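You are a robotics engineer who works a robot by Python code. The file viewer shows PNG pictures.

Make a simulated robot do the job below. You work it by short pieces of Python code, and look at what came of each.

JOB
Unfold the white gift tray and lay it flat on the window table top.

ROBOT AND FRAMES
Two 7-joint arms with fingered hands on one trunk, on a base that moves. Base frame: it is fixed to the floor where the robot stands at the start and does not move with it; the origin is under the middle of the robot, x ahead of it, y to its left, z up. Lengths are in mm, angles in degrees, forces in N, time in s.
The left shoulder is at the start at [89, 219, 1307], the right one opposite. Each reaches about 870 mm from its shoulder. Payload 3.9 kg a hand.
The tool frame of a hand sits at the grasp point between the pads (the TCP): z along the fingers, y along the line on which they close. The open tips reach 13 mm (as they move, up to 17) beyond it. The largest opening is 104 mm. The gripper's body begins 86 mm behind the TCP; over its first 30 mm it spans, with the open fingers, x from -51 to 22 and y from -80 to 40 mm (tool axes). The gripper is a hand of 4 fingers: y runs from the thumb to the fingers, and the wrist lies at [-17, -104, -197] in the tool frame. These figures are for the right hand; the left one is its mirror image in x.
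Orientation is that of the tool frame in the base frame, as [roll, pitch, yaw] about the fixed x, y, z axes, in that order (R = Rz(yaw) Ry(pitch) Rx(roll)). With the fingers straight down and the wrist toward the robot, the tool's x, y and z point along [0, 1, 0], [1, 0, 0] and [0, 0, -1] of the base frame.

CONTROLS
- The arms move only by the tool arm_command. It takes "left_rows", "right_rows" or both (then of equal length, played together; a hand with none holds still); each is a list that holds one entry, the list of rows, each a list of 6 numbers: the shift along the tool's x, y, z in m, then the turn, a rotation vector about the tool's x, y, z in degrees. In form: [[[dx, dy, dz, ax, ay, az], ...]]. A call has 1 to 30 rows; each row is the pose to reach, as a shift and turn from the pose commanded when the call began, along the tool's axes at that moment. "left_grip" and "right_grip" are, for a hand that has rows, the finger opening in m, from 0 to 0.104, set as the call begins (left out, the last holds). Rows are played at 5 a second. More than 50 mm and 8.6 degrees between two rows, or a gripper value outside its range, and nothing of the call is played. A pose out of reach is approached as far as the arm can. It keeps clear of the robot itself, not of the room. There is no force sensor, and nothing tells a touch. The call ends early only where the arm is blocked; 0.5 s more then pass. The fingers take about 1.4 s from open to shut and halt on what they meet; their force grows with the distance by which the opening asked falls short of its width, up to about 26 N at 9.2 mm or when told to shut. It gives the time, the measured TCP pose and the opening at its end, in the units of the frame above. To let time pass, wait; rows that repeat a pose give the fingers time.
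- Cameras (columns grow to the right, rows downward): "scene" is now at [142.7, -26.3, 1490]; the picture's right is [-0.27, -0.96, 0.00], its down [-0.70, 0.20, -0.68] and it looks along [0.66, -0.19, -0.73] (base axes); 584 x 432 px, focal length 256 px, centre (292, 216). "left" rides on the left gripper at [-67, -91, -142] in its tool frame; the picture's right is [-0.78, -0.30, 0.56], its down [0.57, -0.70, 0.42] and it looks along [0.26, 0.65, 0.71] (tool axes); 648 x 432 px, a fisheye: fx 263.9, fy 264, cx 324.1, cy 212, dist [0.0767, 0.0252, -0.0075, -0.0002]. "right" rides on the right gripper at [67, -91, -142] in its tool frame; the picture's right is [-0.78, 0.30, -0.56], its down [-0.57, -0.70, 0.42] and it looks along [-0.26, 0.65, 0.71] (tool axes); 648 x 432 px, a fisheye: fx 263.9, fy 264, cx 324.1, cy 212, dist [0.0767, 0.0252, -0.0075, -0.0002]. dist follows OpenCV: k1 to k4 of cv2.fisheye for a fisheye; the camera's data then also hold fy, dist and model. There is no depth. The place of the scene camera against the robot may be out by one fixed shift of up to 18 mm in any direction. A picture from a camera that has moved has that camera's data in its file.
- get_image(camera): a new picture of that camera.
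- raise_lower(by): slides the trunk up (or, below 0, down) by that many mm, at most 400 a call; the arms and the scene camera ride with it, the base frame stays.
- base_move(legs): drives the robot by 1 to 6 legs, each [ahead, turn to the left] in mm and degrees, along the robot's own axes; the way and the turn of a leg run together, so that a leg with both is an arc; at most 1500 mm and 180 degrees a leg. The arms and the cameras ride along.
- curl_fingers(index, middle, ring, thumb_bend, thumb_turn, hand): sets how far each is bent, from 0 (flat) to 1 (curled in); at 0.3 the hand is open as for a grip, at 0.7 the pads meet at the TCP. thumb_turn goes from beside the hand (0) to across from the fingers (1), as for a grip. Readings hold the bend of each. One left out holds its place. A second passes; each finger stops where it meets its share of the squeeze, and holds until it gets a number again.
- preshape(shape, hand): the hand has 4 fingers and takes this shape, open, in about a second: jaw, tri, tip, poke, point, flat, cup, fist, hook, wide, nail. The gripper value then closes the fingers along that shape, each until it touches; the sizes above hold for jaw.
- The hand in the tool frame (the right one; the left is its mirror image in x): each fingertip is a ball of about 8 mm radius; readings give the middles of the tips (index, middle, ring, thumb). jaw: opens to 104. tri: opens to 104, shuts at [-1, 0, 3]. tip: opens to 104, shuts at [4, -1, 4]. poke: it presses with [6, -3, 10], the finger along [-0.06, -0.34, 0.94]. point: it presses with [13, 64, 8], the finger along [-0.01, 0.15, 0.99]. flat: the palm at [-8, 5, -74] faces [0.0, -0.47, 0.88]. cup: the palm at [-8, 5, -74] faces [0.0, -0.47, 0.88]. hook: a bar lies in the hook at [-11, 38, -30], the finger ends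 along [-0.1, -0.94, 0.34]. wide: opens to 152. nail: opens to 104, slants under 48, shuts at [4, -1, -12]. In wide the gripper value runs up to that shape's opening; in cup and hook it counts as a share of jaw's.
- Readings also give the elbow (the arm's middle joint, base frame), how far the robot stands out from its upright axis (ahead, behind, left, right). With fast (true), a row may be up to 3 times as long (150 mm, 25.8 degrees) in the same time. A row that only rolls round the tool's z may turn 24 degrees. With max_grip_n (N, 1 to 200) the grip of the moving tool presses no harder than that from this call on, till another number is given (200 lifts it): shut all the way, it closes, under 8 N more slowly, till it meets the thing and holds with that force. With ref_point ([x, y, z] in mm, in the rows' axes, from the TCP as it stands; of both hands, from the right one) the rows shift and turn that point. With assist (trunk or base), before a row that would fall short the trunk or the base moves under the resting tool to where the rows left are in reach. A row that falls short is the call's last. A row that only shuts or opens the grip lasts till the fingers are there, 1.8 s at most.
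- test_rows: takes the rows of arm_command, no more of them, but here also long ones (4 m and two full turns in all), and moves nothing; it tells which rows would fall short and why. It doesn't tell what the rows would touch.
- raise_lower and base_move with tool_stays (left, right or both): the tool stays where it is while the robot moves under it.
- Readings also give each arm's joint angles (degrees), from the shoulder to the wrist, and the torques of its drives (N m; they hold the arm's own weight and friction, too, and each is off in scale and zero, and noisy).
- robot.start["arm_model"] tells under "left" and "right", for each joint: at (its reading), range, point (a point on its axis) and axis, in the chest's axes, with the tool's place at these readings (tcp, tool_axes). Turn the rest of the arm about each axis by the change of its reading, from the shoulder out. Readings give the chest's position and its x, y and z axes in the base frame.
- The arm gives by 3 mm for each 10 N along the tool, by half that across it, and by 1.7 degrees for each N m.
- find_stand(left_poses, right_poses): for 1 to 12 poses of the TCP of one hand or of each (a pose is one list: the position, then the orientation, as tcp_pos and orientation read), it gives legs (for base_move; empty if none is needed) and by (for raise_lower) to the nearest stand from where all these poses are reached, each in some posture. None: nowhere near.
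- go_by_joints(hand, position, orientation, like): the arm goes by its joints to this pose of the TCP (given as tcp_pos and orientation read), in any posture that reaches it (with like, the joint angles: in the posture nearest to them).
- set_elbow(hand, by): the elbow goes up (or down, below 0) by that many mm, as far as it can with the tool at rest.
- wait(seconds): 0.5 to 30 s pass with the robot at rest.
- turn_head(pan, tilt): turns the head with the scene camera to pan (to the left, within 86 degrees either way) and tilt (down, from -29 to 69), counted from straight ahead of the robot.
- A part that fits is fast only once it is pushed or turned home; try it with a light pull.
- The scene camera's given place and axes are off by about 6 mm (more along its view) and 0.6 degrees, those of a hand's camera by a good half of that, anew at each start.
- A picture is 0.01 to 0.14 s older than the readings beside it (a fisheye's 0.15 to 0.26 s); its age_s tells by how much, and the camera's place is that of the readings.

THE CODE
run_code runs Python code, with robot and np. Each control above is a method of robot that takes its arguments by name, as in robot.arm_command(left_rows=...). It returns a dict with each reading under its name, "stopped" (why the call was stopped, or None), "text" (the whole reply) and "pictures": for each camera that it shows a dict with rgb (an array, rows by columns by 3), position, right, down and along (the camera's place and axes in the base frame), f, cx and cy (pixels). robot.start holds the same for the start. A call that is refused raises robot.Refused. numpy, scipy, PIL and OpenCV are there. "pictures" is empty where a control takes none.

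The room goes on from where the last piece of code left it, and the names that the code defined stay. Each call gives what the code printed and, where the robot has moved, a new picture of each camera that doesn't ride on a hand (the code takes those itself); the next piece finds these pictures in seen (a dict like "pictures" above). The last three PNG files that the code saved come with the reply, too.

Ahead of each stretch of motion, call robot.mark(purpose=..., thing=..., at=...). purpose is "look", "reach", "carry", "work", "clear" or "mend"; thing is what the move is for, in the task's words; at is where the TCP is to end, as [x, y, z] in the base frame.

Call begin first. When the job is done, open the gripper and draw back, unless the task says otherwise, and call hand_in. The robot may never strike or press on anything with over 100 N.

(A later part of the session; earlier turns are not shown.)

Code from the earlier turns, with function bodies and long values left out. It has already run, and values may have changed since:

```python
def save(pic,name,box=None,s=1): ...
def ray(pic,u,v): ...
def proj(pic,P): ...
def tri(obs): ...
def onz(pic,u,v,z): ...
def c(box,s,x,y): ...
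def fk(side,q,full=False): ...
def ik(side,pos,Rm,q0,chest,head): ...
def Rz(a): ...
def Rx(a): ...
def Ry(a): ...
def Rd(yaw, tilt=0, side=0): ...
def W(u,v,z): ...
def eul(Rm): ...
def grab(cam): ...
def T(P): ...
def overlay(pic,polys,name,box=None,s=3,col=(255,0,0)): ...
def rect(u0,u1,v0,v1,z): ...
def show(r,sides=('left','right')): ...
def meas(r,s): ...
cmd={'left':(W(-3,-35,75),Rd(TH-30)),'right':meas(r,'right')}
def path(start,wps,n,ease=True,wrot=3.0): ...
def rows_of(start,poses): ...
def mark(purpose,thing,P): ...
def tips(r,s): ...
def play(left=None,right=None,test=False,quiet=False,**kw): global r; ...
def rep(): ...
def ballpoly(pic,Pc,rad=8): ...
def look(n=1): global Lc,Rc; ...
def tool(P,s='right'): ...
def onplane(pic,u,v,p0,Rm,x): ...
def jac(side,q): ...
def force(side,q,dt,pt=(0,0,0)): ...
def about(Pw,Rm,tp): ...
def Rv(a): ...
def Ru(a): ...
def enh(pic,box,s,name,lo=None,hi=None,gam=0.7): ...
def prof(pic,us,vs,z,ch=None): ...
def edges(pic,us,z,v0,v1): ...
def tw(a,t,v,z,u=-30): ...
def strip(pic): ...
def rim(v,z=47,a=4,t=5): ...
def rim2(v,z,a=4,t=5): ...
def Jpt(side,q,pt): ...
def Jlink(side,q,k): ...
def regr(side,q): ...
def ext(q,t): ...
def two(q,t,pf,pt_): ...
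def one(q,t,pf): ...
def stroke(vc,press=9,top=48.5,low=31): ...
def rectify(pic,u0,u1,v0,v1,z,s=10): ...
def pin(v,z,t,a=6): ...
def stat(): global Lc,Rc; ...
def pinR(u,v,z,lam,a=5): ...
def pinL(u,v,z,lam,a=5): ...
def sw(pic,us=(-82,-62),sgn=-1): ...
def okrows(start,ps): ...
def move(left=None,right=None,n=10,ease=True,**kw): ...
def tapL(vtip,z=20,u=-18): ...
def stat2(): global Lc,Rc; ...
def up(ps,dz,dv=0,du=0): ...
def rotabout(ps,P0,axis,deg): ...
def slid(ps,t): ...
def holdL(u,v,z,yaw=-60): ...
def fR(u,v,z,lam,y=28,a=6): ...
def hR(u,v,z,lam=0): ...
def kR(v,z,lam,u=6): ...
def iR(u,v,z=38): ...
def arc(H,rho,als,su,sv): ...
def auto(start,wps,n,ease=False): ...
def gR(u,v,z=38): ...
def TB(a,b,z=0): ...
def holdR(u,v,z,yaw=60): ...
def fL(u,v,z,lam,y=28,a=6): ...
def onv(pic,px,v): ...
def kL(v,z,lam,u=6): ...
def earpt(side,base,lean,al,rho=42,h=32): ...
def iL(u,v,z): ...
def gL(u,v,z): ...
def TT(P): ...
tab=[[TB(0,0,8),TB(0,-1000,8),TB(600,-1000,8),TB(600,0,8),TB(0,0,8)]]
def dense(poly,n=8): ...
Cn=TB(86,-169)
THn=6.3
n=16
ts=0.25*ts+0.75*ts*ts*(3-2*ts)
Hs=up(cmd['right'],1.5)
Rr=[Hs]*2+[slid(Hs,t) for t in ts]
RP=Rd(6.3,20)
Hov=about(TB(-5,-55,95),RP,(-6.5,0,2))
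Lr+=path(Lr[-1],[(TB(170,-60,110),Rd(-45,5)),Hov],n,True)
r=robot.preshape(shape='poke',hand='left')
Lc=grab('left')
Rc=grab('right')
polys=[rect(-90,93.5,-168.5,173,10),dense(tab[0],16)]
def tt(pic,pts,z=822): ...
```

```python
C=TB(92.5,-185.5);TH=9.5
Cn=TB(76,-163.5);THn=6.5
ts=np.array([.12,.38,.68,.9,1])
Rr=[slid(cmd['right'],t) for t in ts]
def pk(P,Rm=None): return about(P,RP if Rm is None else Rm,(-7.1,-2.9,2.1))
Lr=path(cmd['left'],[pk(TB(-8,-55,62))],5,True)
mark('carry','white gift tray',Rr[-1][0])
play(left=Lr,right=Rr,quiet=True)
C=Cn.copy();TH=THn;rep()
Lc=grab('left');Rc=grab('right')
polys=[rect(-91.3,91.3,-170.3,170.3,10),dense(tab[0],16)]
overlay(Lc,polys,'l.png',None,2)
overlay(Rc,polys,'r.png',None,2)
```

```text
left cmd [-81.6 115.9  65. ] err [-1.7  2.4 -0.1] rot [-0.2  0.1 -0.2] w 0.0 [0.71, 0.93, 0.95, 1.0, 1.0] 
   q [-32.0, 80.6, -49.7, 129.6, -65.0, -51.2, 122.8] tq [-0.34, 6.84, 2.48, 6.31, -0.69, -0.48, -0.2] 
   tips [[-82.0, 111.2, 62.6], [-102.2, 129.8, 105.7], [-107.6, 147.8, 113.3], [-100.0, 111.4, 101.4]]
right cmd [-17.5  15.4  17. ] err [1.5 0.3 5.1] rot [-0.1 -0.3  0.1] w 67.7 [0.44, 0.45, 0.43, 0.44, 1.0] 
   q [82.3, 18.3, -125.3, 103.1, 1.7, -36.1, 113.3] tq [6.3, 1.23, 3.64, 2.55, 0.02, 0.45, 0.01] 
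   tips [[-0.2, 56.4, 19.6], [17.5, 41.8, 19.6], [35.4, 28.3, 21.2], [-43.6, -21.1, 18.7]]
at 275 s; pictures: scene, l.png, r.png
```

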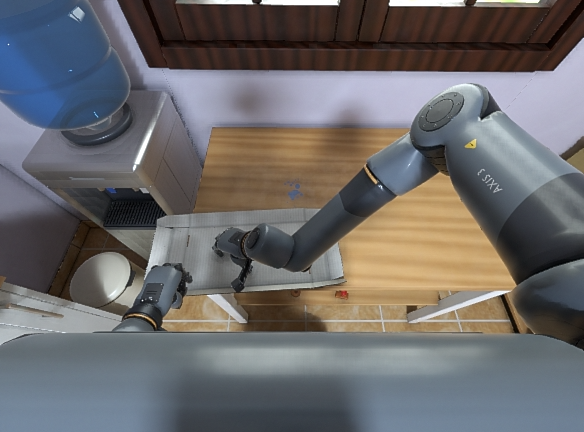

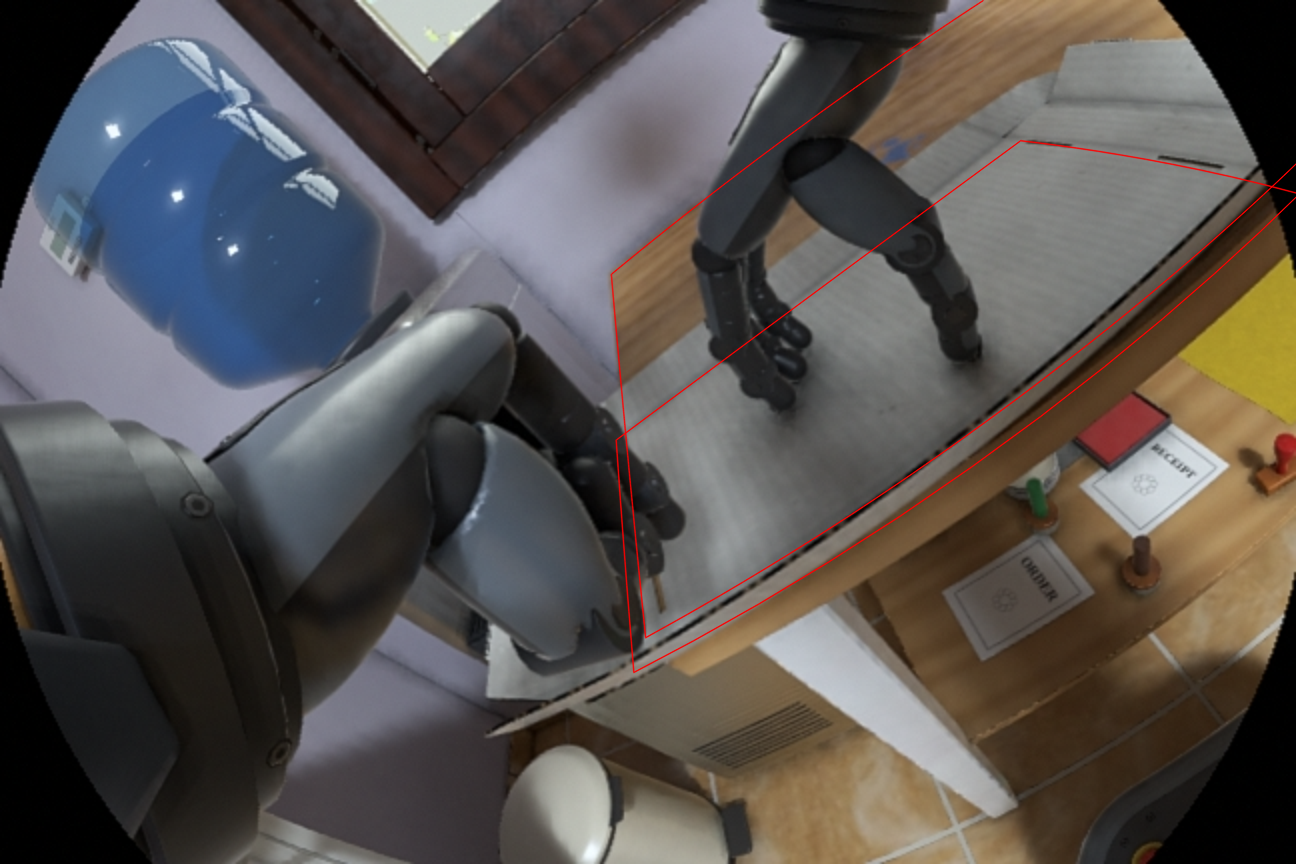

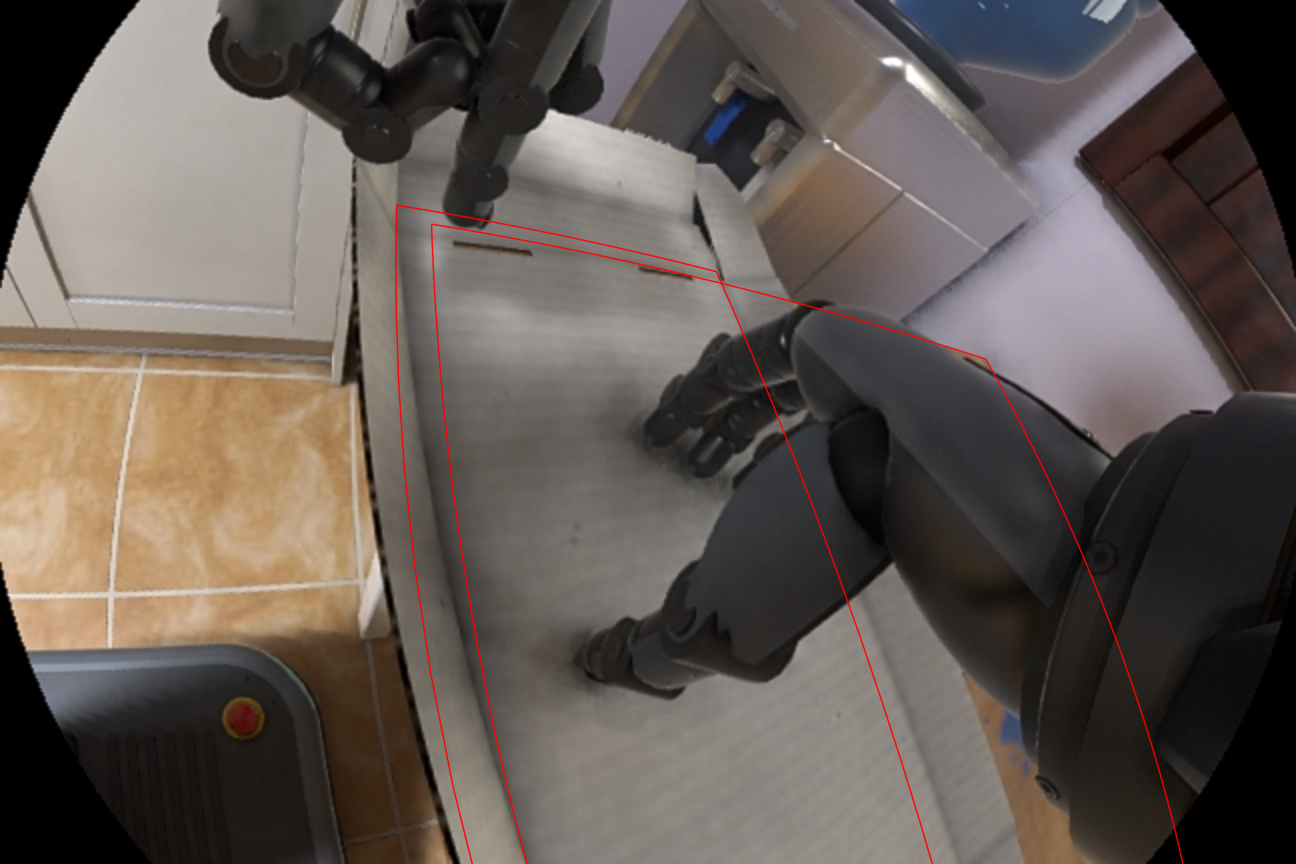

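```python
def fitpose(obs):
    # obs: (pic,x2,y2,u,v); sets frame
    A=np.array([o[3:5] for o in obs],float);B=np.array([TT(onz(o[0],*c((0,0),2,o[1],o[2]),821.5))[:2] for o in obs])
    a,b=A-A.mean(0),B-B.mean(0);th=np.arctan2((a[:,0]*b[:,1]-a[:,1]*b[:,0]).sum(),(a*b).sum())
    R2=np.array([[np.cos(th),-np.sin(th)],[np.sin(th),np.cos(th)]]);t=B.mean(0)-R2@A.mean(0)
    print('centre',t,'yaw',round(np.degrees(th),2),'res',np.abs(A@R2.T+t-B).max().round(1));return TB(*t),6.3+np.degrees(th)
C,TH=fitpose([(Rc,454,243,-67,166),(Rc,532,253,-30.7,166),(Rc,639,268,30.7,166),(Rc,692,278,67,166),(Lc,663,611,-67,166),(Lc,1222,166,-67,-166),(Lc,1158,157,-30.7,-166),(Lc,1072,146,30.7,-166),(Lc,1028,142,67,-166)])
for u,v in [(-91.3,170.3),(91.3,170.3),(-91.3,-170.3),(-93,-235),(-115,169),(115,169)]: print(u,v,TT(W(u,v,10)))
save(Lc,'l.png',(440,0,648,260),4)
```

```text
centre [  85.1 -172.5] yaw 3.1 res 2.2
-91.3 170.3 [-15.3  -7.4  10. ]
91.3 170.3 [167.1   2.5  10. ]
-91.3 -170.3 [   3.1 -347.5   10. ]
-93 -235 [   4.9 -412.2   10. ]
-115 169 [-38.9 -10.   10. ]
115 169 [190.8   2.5  10. ]
at 275 s; pictures: l.png
```

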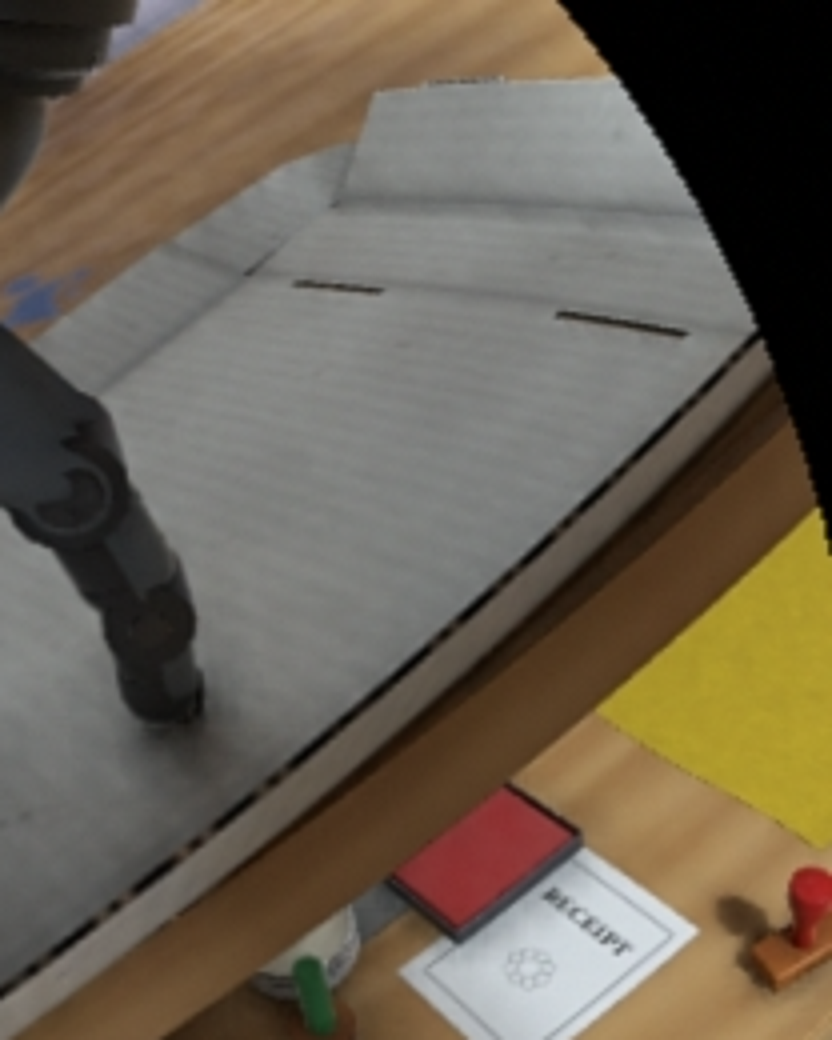

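```python
pts=[(-90,47),(-104,42),(-117,32),(-124,20),(-125,9.5)]
wps=[pk(W(u,115,z)) for u,z in pts]
mark('work','near long wall of the white gift tray',wps[-1][0])
move(left=wps,n=10,ease=False)
Lc=grab('left');Rc=grab('right')
save(Lc,'l.png',None,2)
save(Rc,'r.png',None,2)
```

```text
left cmd [-122.6  122.    12.5] err [0.1 0.7 3.5] rot [-0.3 -0.3  0. ] w 0.0 [0.71, 0.93, 0.95, 1.0, 1.0] 
   q [-32.6, 72.0, -54.3, 120.1, -75.3, -51.3, 127.0] tq [-2.73, 5.97, -0.75, 3.12, 0.02, 0.48, -0.29] 
   tips [[-121.5, 115.6, 13.7], [-141.1, 135.2, 56.6], [-145.7, 153.4, 64.1], [-139.8, 116.7, 52.4]]
right cmd [-25.3  25.7  17. ] err [1.2 0.1 5.6] rot [-0.1 -0.2  0.1] w 67.6 [0.44, 0.44, 0.43, 0.44, 1.0] 
   q [82.4, 18.2, -125.3, 103.1, 1.8, -36.0, 113.3] tq [6.71, 0.81, 2.99, 2.39, 0.23, 0.31, -0.03] 
   tips [[-6.3, 65.6, 20.1], [10.7, 50.1, 20.1], [27.9, 35.9, 21.7], [-52.7, -9.1, 20.1]]
at 278 s; pictures: scene, l.png, r.png
```

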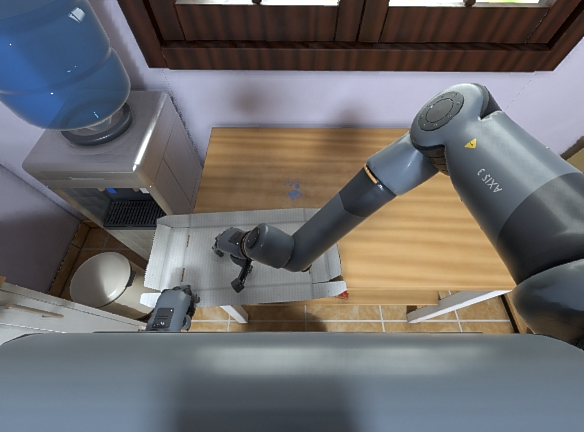

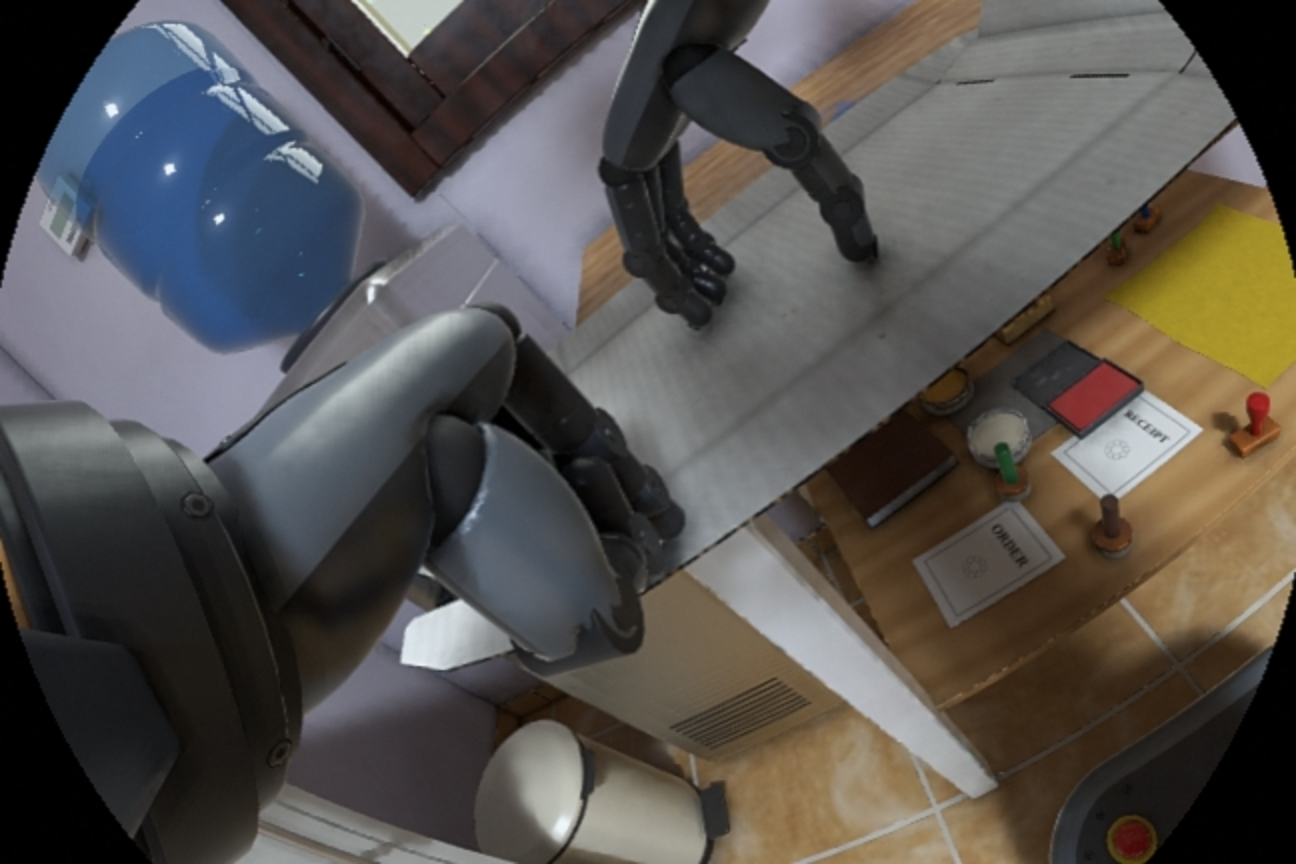

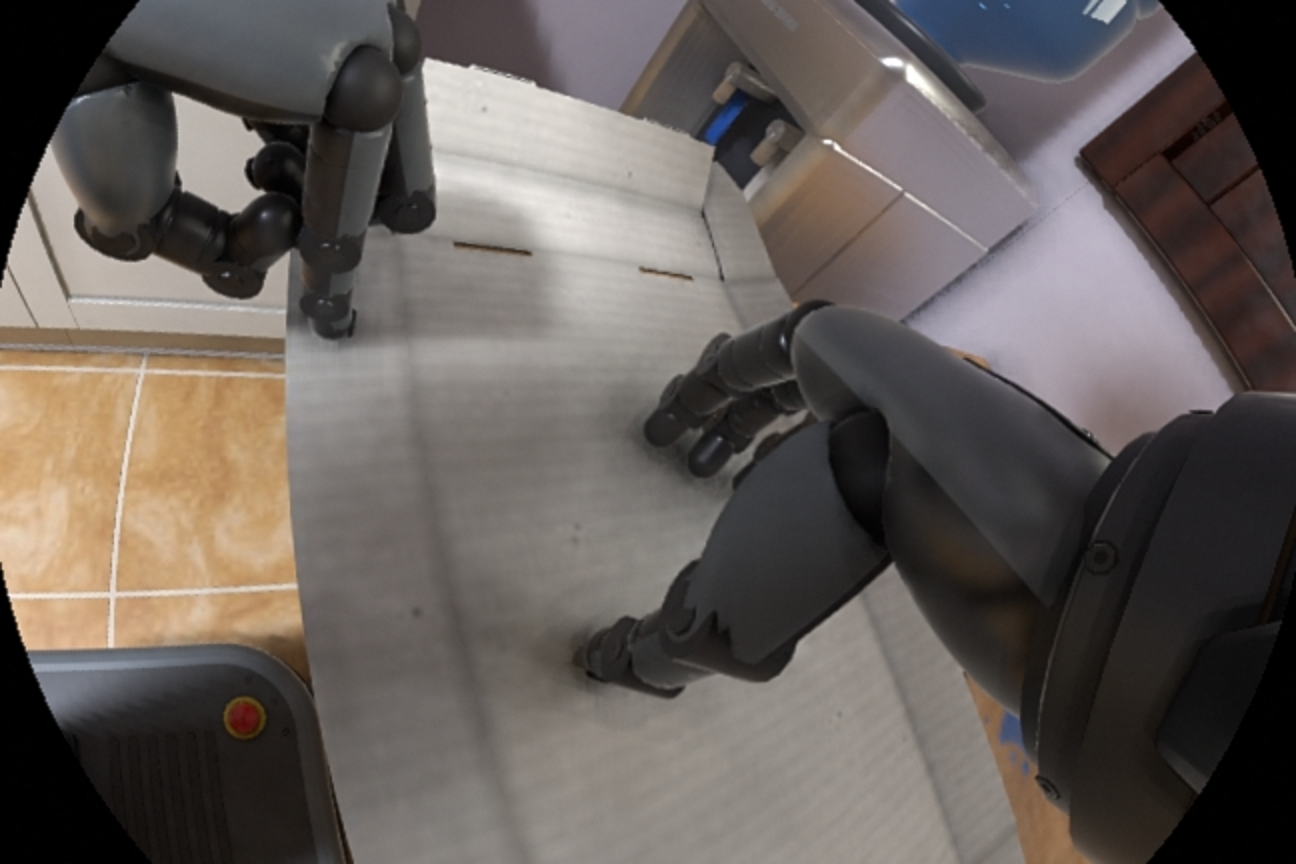

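```python
def edge_uz(obs,axis=1):
    # line parallel to tray axis (1: along v); returns the other two coords
    A=[];b=[];o2=[0,2] if axis==1 else [1,2]
    for pic,x,y in obs:
        o,d=ray(pic,*c((0,0),2,x,y));o=T(o)[o2];d=(Rz(-TH)@d)[o2];nn=np.array([-d[1],d[0]])/np.linalg.norm(d);A.append(nn);b.append(nn@o)
    x=np.linalg.lstsq(np.array(A),np.array(b),rcond=None)[0];return x,np.abs(np.array(A)@x-b).max()
print('edge',edge_uz([(Lc,760,513),(Lc,1000,333),(Rc,287,400),(Rc,300,620)]))
print('crease',edge_uz([(Lc,760,410),(Lc,1000,220),(Rc,412,400),(Rc,447,620)]))
print(r['left_joint torques'])
save(Lc,'l.png',(180,250,400,380),5)
S=grab('scene');save(S,'s.png',(130,195,360,335),5)
```

```text
edge (array([-134.6,    2.2]), np.float64(0.1225474865083811))
crease (array([-94. ,   8.4]), np.float64(0.6891604937139206))
[-2.73, 5.97, -0.75, 3.12, 0.02, 0.48, -0.29]
at 278 s; pictures: l.png, s.png
```

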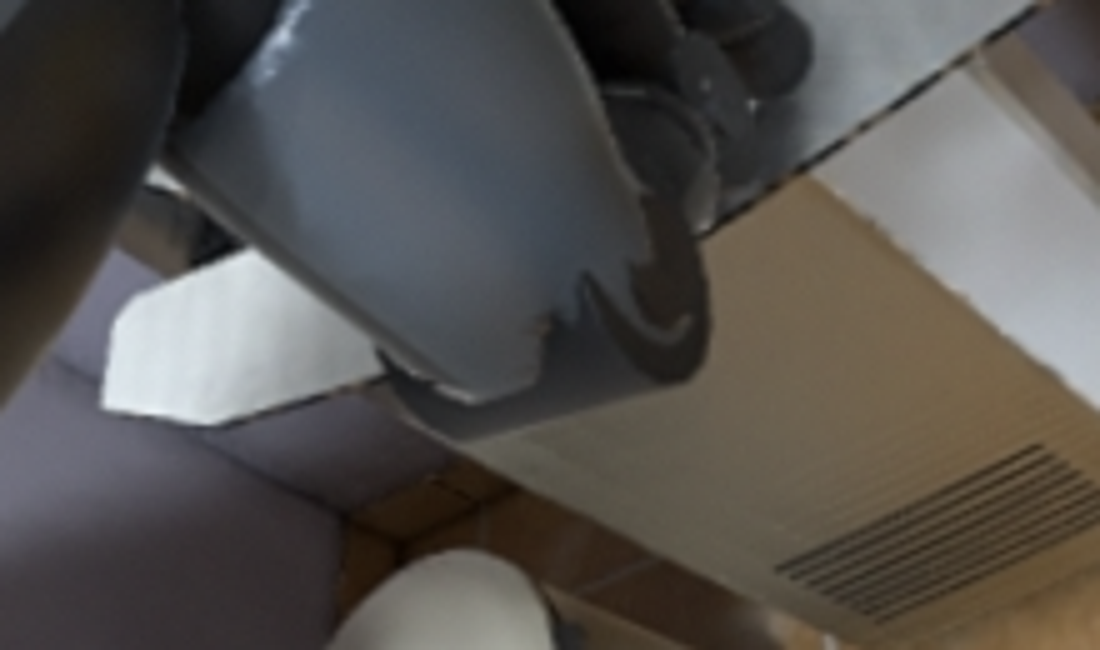

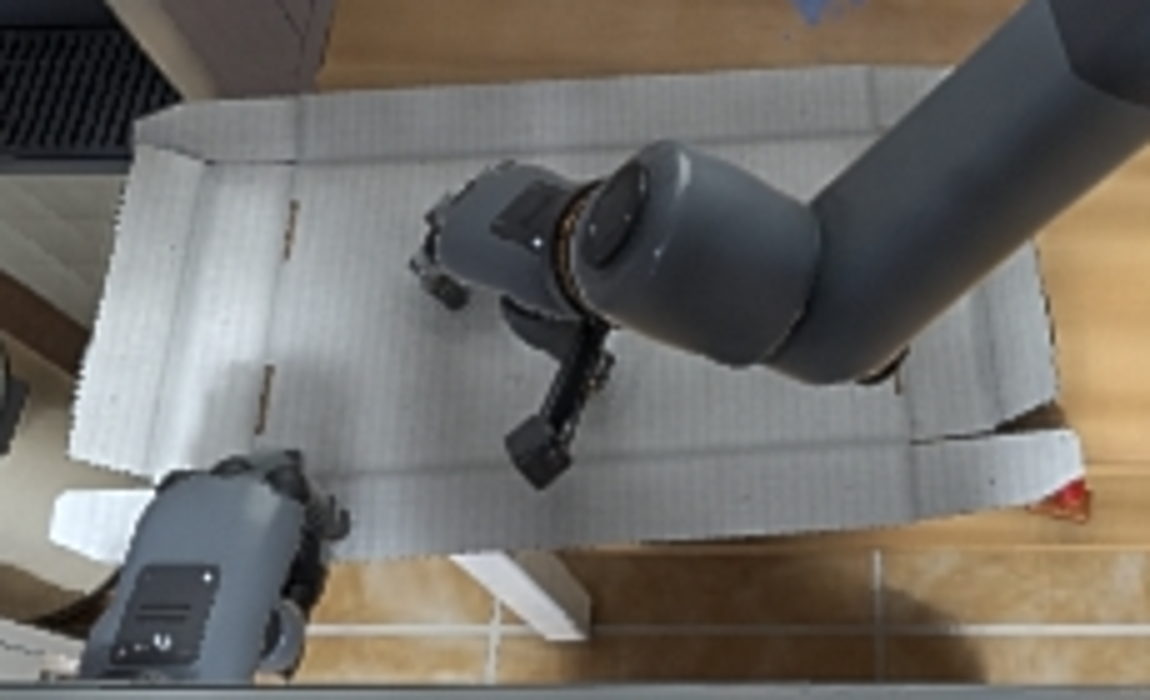

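```python
move(left=[pk(W(-126,115,3))],n=2,ease=False)
Lc=grab('left');Rc=grab('right')
save(Lc,'l.png',None,2)
save(Rc,'r.png',None,2)
```

```text
left cmd [-123.6  122.     6. ] err [-1.9  1.3  3.2] rot [-0.3 -0.2  0. ] w 0.0 [0.71, 0.93, 0.95, 1.0, 1.0] 
   q [-32.3, 70.9, -54.7, 118.6, -76.2, -51.1, 127.6] tq [-2.81, 6.59, -0.15, 3.42, -0.01, 0.17, -0.28] 
   tips [[-124.5, 116.2, 6.9], [-144.0, 135.8, 49.8], [-148.6, 154.0, 57.4], [-142.6, 117.3, 45.7]]
right cmd [-25.3  25.7  17. ] err [ 1.3 -0.2  7.5] rot [-0.2  0.1  0.1] w 67.6 [0.44, 0.45, 0.43, 0.44, 1.0] 
   q [82.9, 18.1, -125.4, 103.4, 2.6, -36.0, 113.1] tq [6.46, 0.83, 1.64, 1.88, 0.31, 0.27, -0.11] 
   tips [[-6.1, 65.4, 21.8], [10.8, 49.9, 21.7], [28.0, 35.6, 23.3], [-52.4, -10.0, 22.4]]
at 279 s; pictures: scene, l.png, r.png
```

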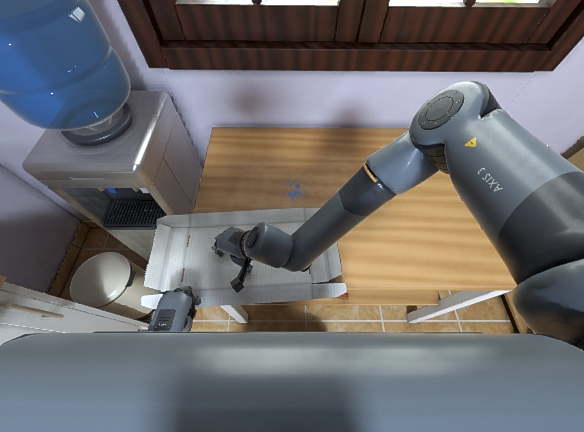

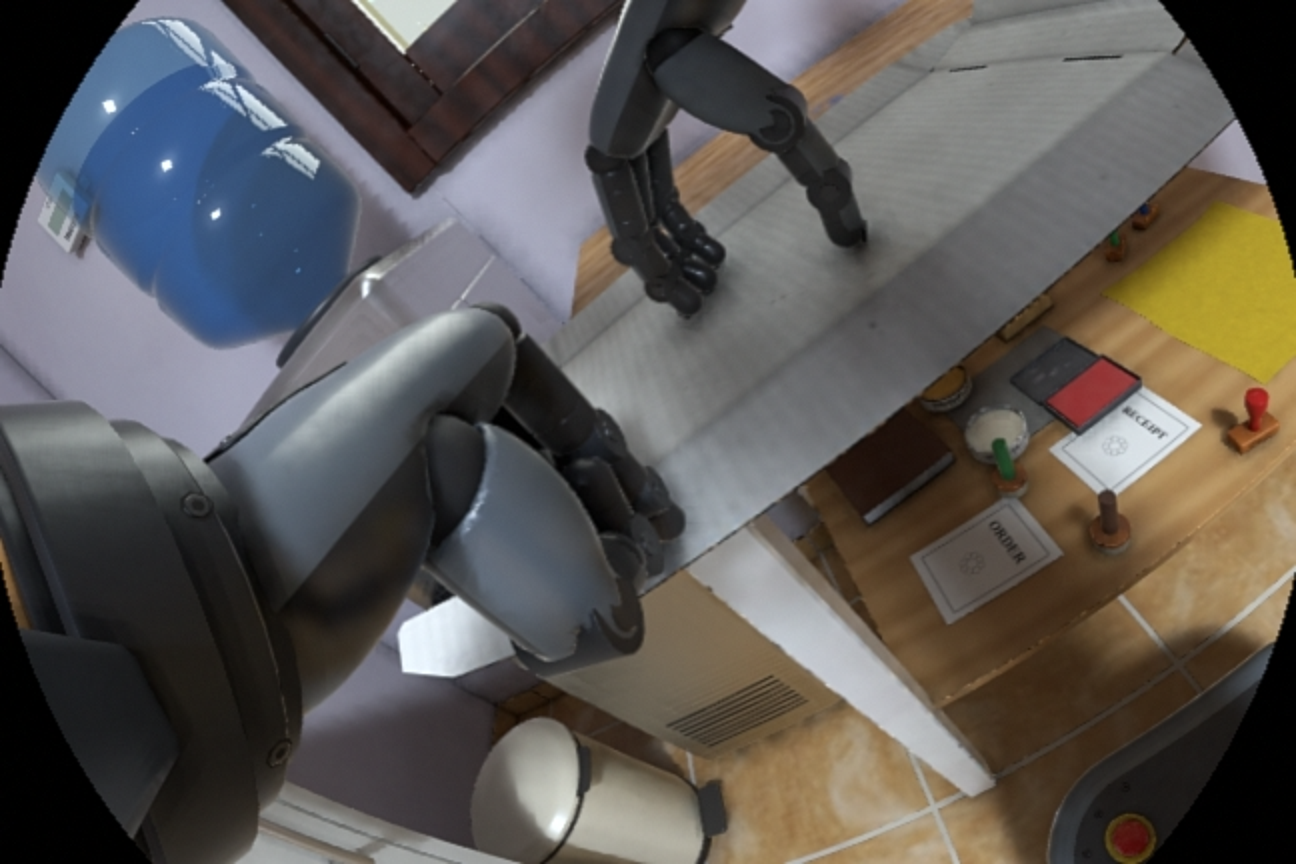

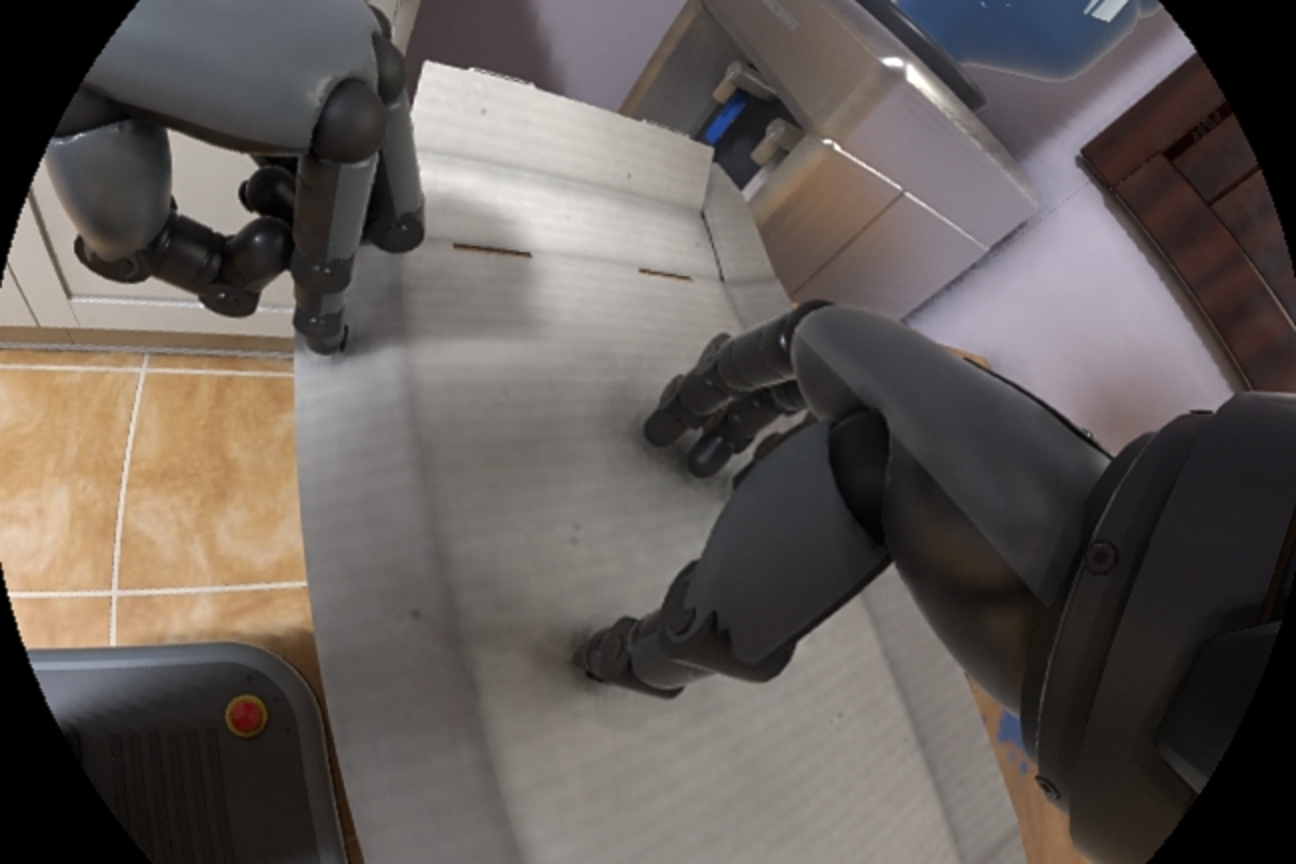

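```python
e,_=edge_uz([(Lc,760,515),(Lc,1000,334),(Rc,295,400),(Rc,311,620)]);print(e,_)
k,_=edge_uz([(Lc,760,388),(Lc,1000,187),(Rc,416,400),(Rc,452,620)]);print(k,_)
print(np.degrees(np.arctan2(e[1]-k[1],k[0]-e[0])))
print('slot z',[T(tri([(Lc,*c((0,0),2,1122,57)),(S,*c((130,195),5,898,393))])[0])])
save(Lc,'l.png',(340,0,640,280),4)
```

```text
[-131.4   -9.3] 0.08440166921521097
[-92.1   9.4] 2.3257181679477554
-25.407772948975573
slot z [array([ -64.1, -165.1,   13.7])]
at 279 s; pictures: l.png
```

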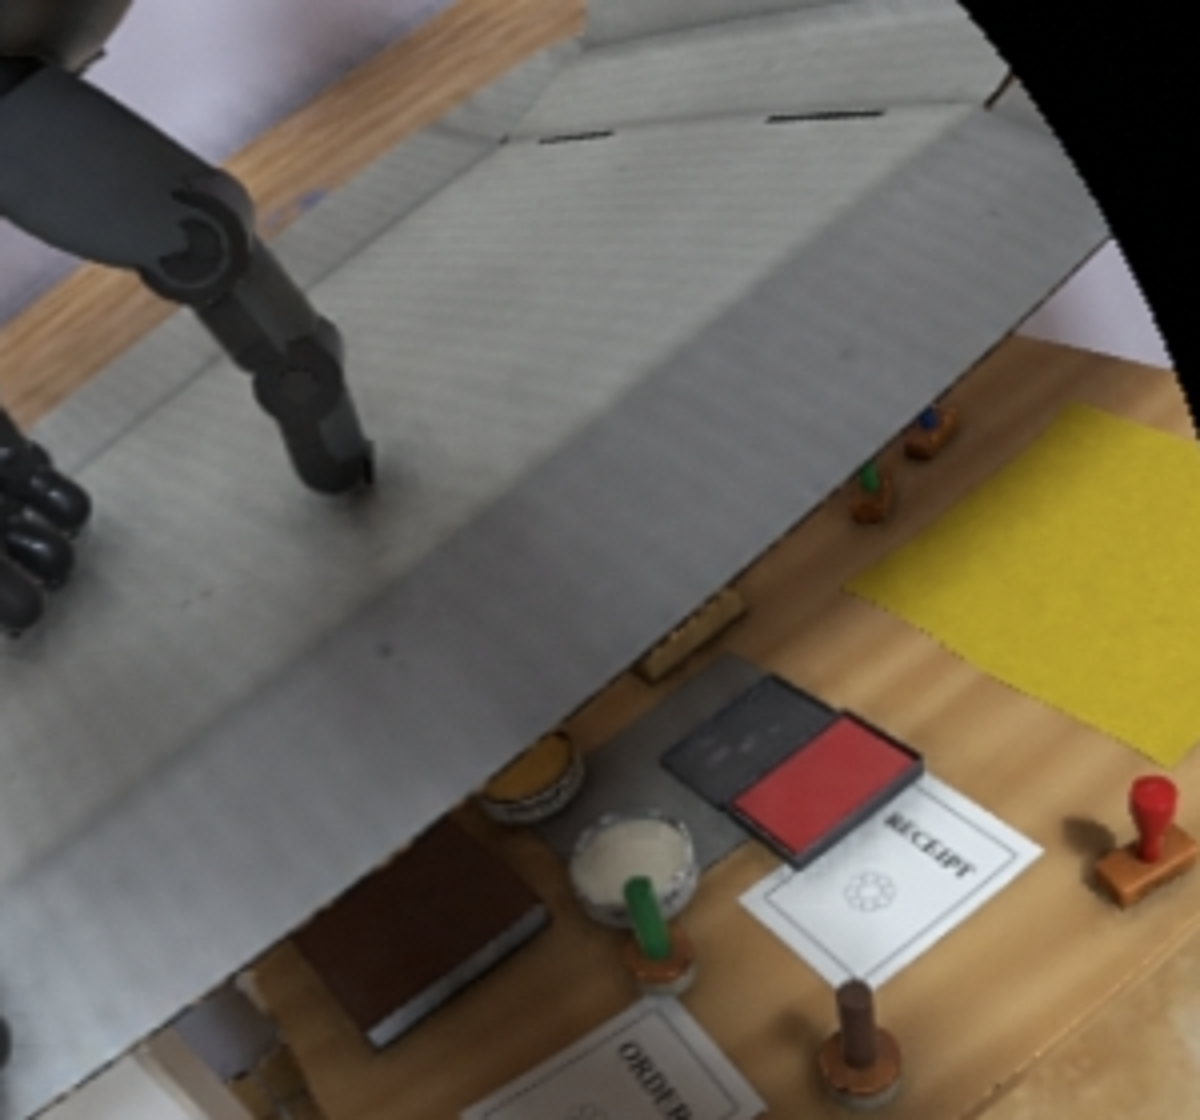

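```python
mark('reach','near left ear of the white gift tray',pk(W(-116,218,50))[0])
move(left=[pk(W(-122,125,30)),pk(W(-117,175,48)),pk(W(-116,218,50))],n=7,quiet=True)
Lc=grab('left');Rc=grab('right');S=grab('scene');print(tips(r,'left')[0],tips(r,'right'))
save(Lc,'l.png',None,2)
save(Rc,'r.png',(100,0,420,260),3.6)
save(S,'s.png',(110,195,360,335),5)
```

```text
[-114.   217.9   53.5] [[ -5.5  66.   20.7]
 [ 11.5  50.5  20.7]
 [ 28.7  36.2  22.3]
 [-51.7  -8.7  20.4]]
at 281 s; pictures: scene, l.png, r.png, s.png
```

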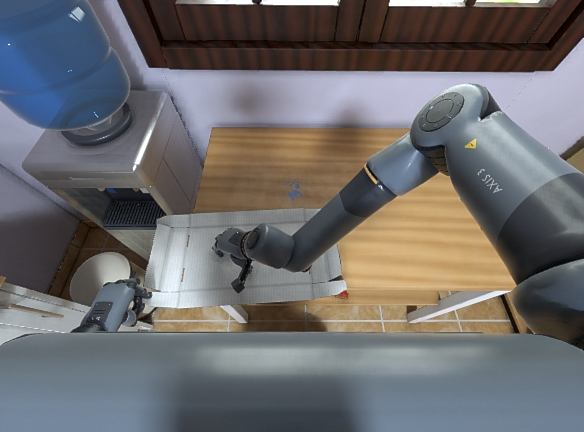

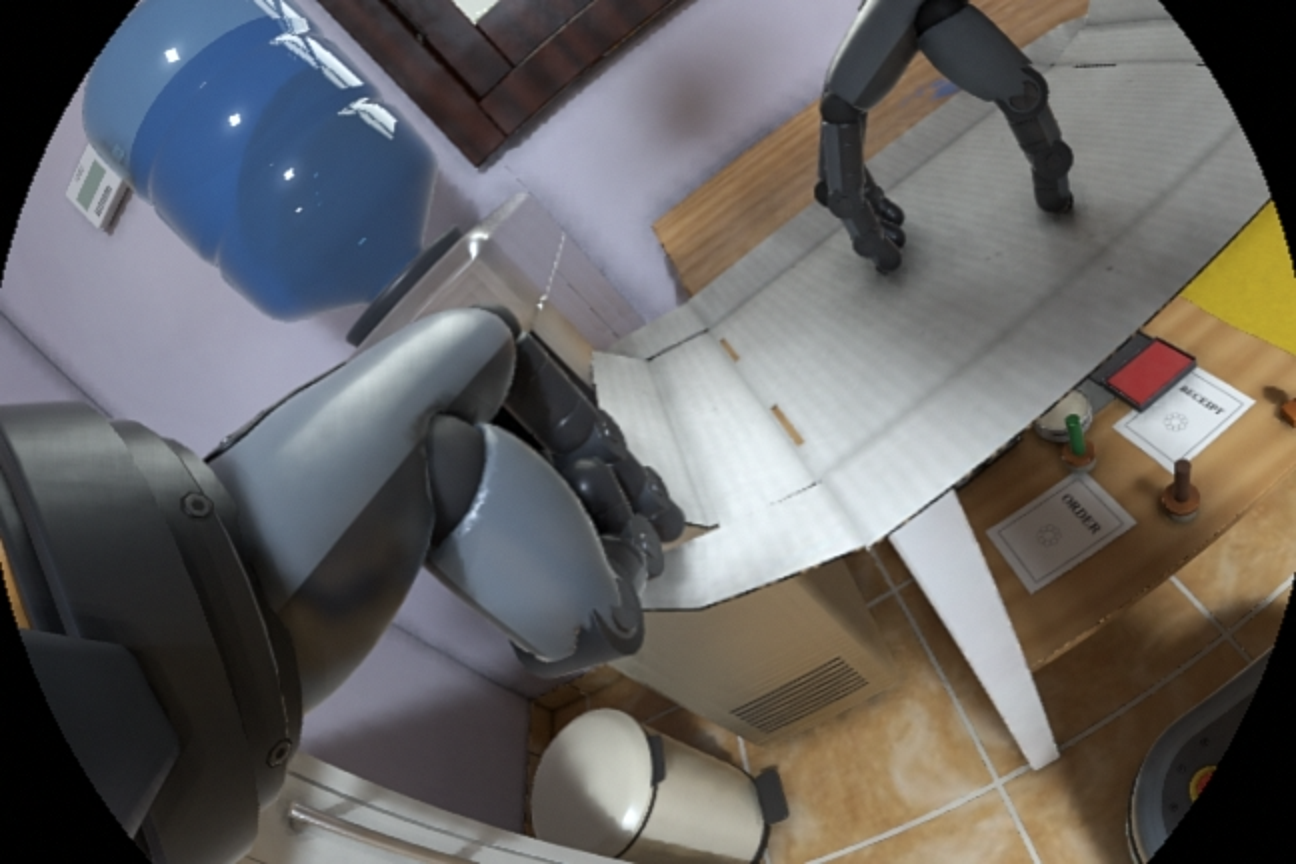

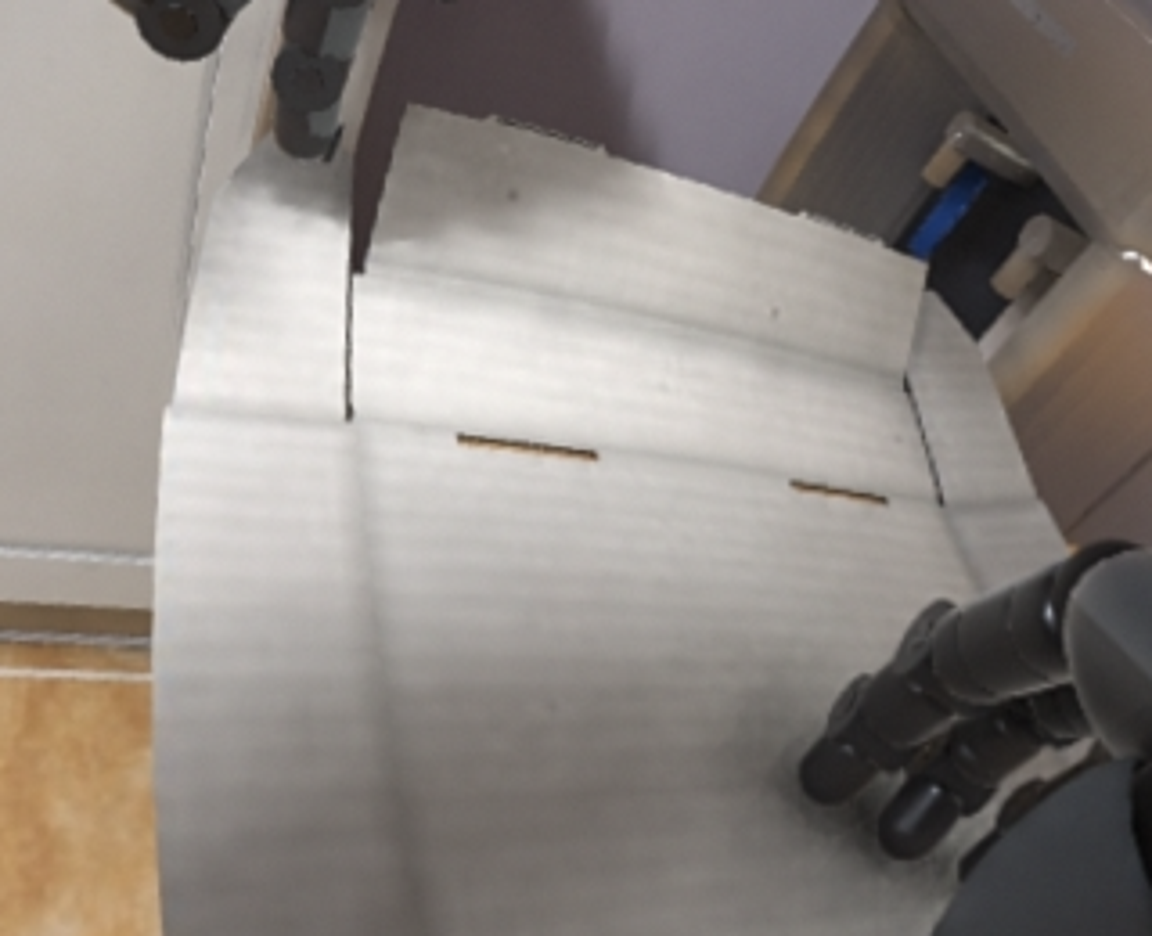

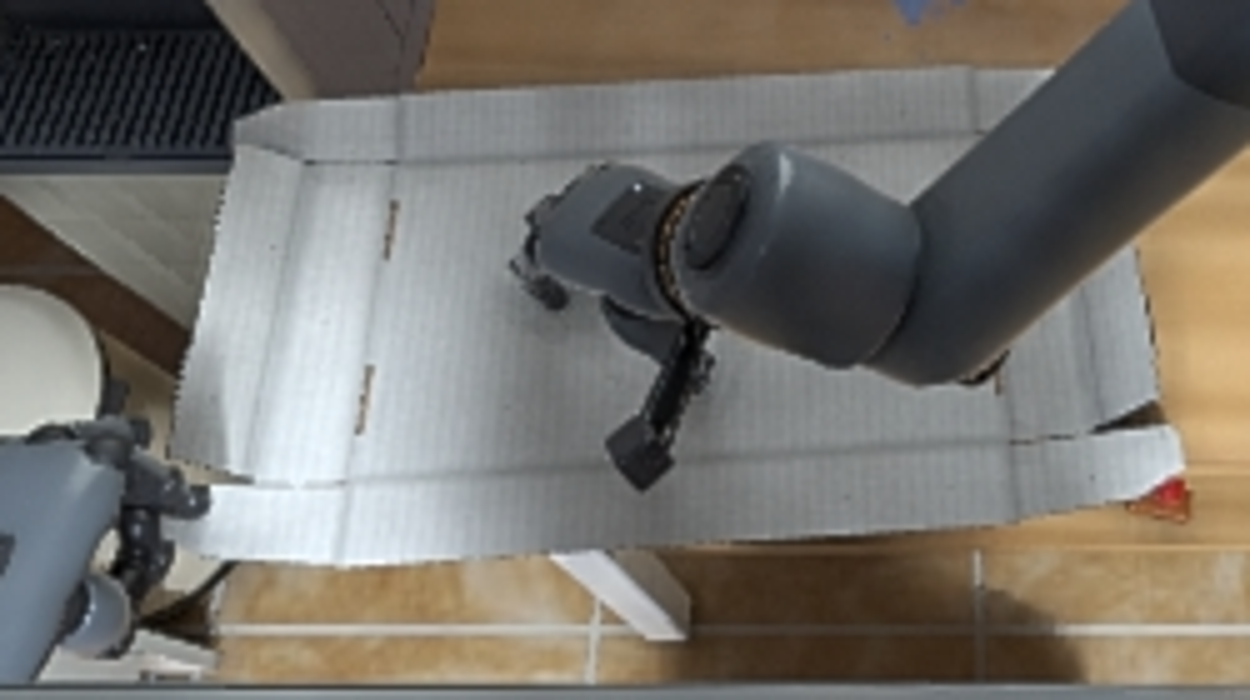

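```python
bR=(100,0)
def t2(l,rr,bR=bR,s=3.6):
    p,e=tri([(Lc,*c((0,0),2,*l)),(Rc,*c(bR,s,*rr))]);return T(p),e.max().round(1)
for nm,l,rr in [('near wall corner',(868,548),(165,408)),('floor corner near',(817,484),(349,419)),('ear chamfer',(705,607),(218,190)),('c1 near',(718,526),(355,272)),('floor corner far',(707,329),(942,504)),('c1 far',(647,359),(907,378)),('flap far',(593,351),(926,262)),('far wall corner',(690,300),(1038,498)),('slot',(801,443),(457,437))]:
    print(nm,*t2(l,rr))
p,e=tri([(Lc,*c((0,0),2,543,303)),(Rc,*c((0,0),2,826,142))]);print('dispenser',TT(p),e)
p,e=tri([(Lc,*c((0,0),2,478,237)),(Rc,*c((0,0),2,892,64))]);print('dispenser top',TT(p),e)
```

```text
near wall corner [-134.2  168.6    5.4] 0.7
floor corner near [-92.3 171.    5.1] 0.6
ear chamfer [-129.   227.6   23.8] 2.5
c1 near [-91.8 213.4  17.3] 0.5
floor corner far [ 96.6 171.2   8. ] 0.1
c1 far [ 92.  217.5  21.2] 0.7
flap far [ 86.9 240.8  53.5] 1.3
far wall corner [130.  168.2  22. ] 0.8
slot [-66.7 166.5   7.2] 0.8
dispenser [263.7 104.6  81.8] [0. 0.]
dispenser top [257.9 103.7 157.4] [2.6 2.6]
at 281 s; pictures: none, as the robot has not moved
```

```python
mark('work','near left ear of the white gift tray',pk(W(-114,215,-2))[0])
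move(left=[pk(W(-114,215,-2.5))],n=5,quiet=True);print('ear',tips(r,'left')[0])
Lc=grab('left');Rc=grab('right');save(Rc,'r0.png',(100,0,420,260),3)
mark('work','left end wall of the white gift tray',pk(W(-30,204,1.5))[0])
move(left=[pk(W(-114,210,32)),pk(W(-85,197,46)),pk(W(-35,201,36)),pk(W(-30,204,1.5))],n=11,quiet=True);print('wall',tips(r,'left')[0])
Lc=grab('left');Rc=grab('right');save(Rc,'r.png',(100,0,420,260),3.6);save(Lc,'l.png',None,2)
```

```text
ear [-113.1  216.6   -1.8]
wall [-27.5 204.4   1.7]
at 285 s; pictures: scene, r0.png, r.png, l.png
```

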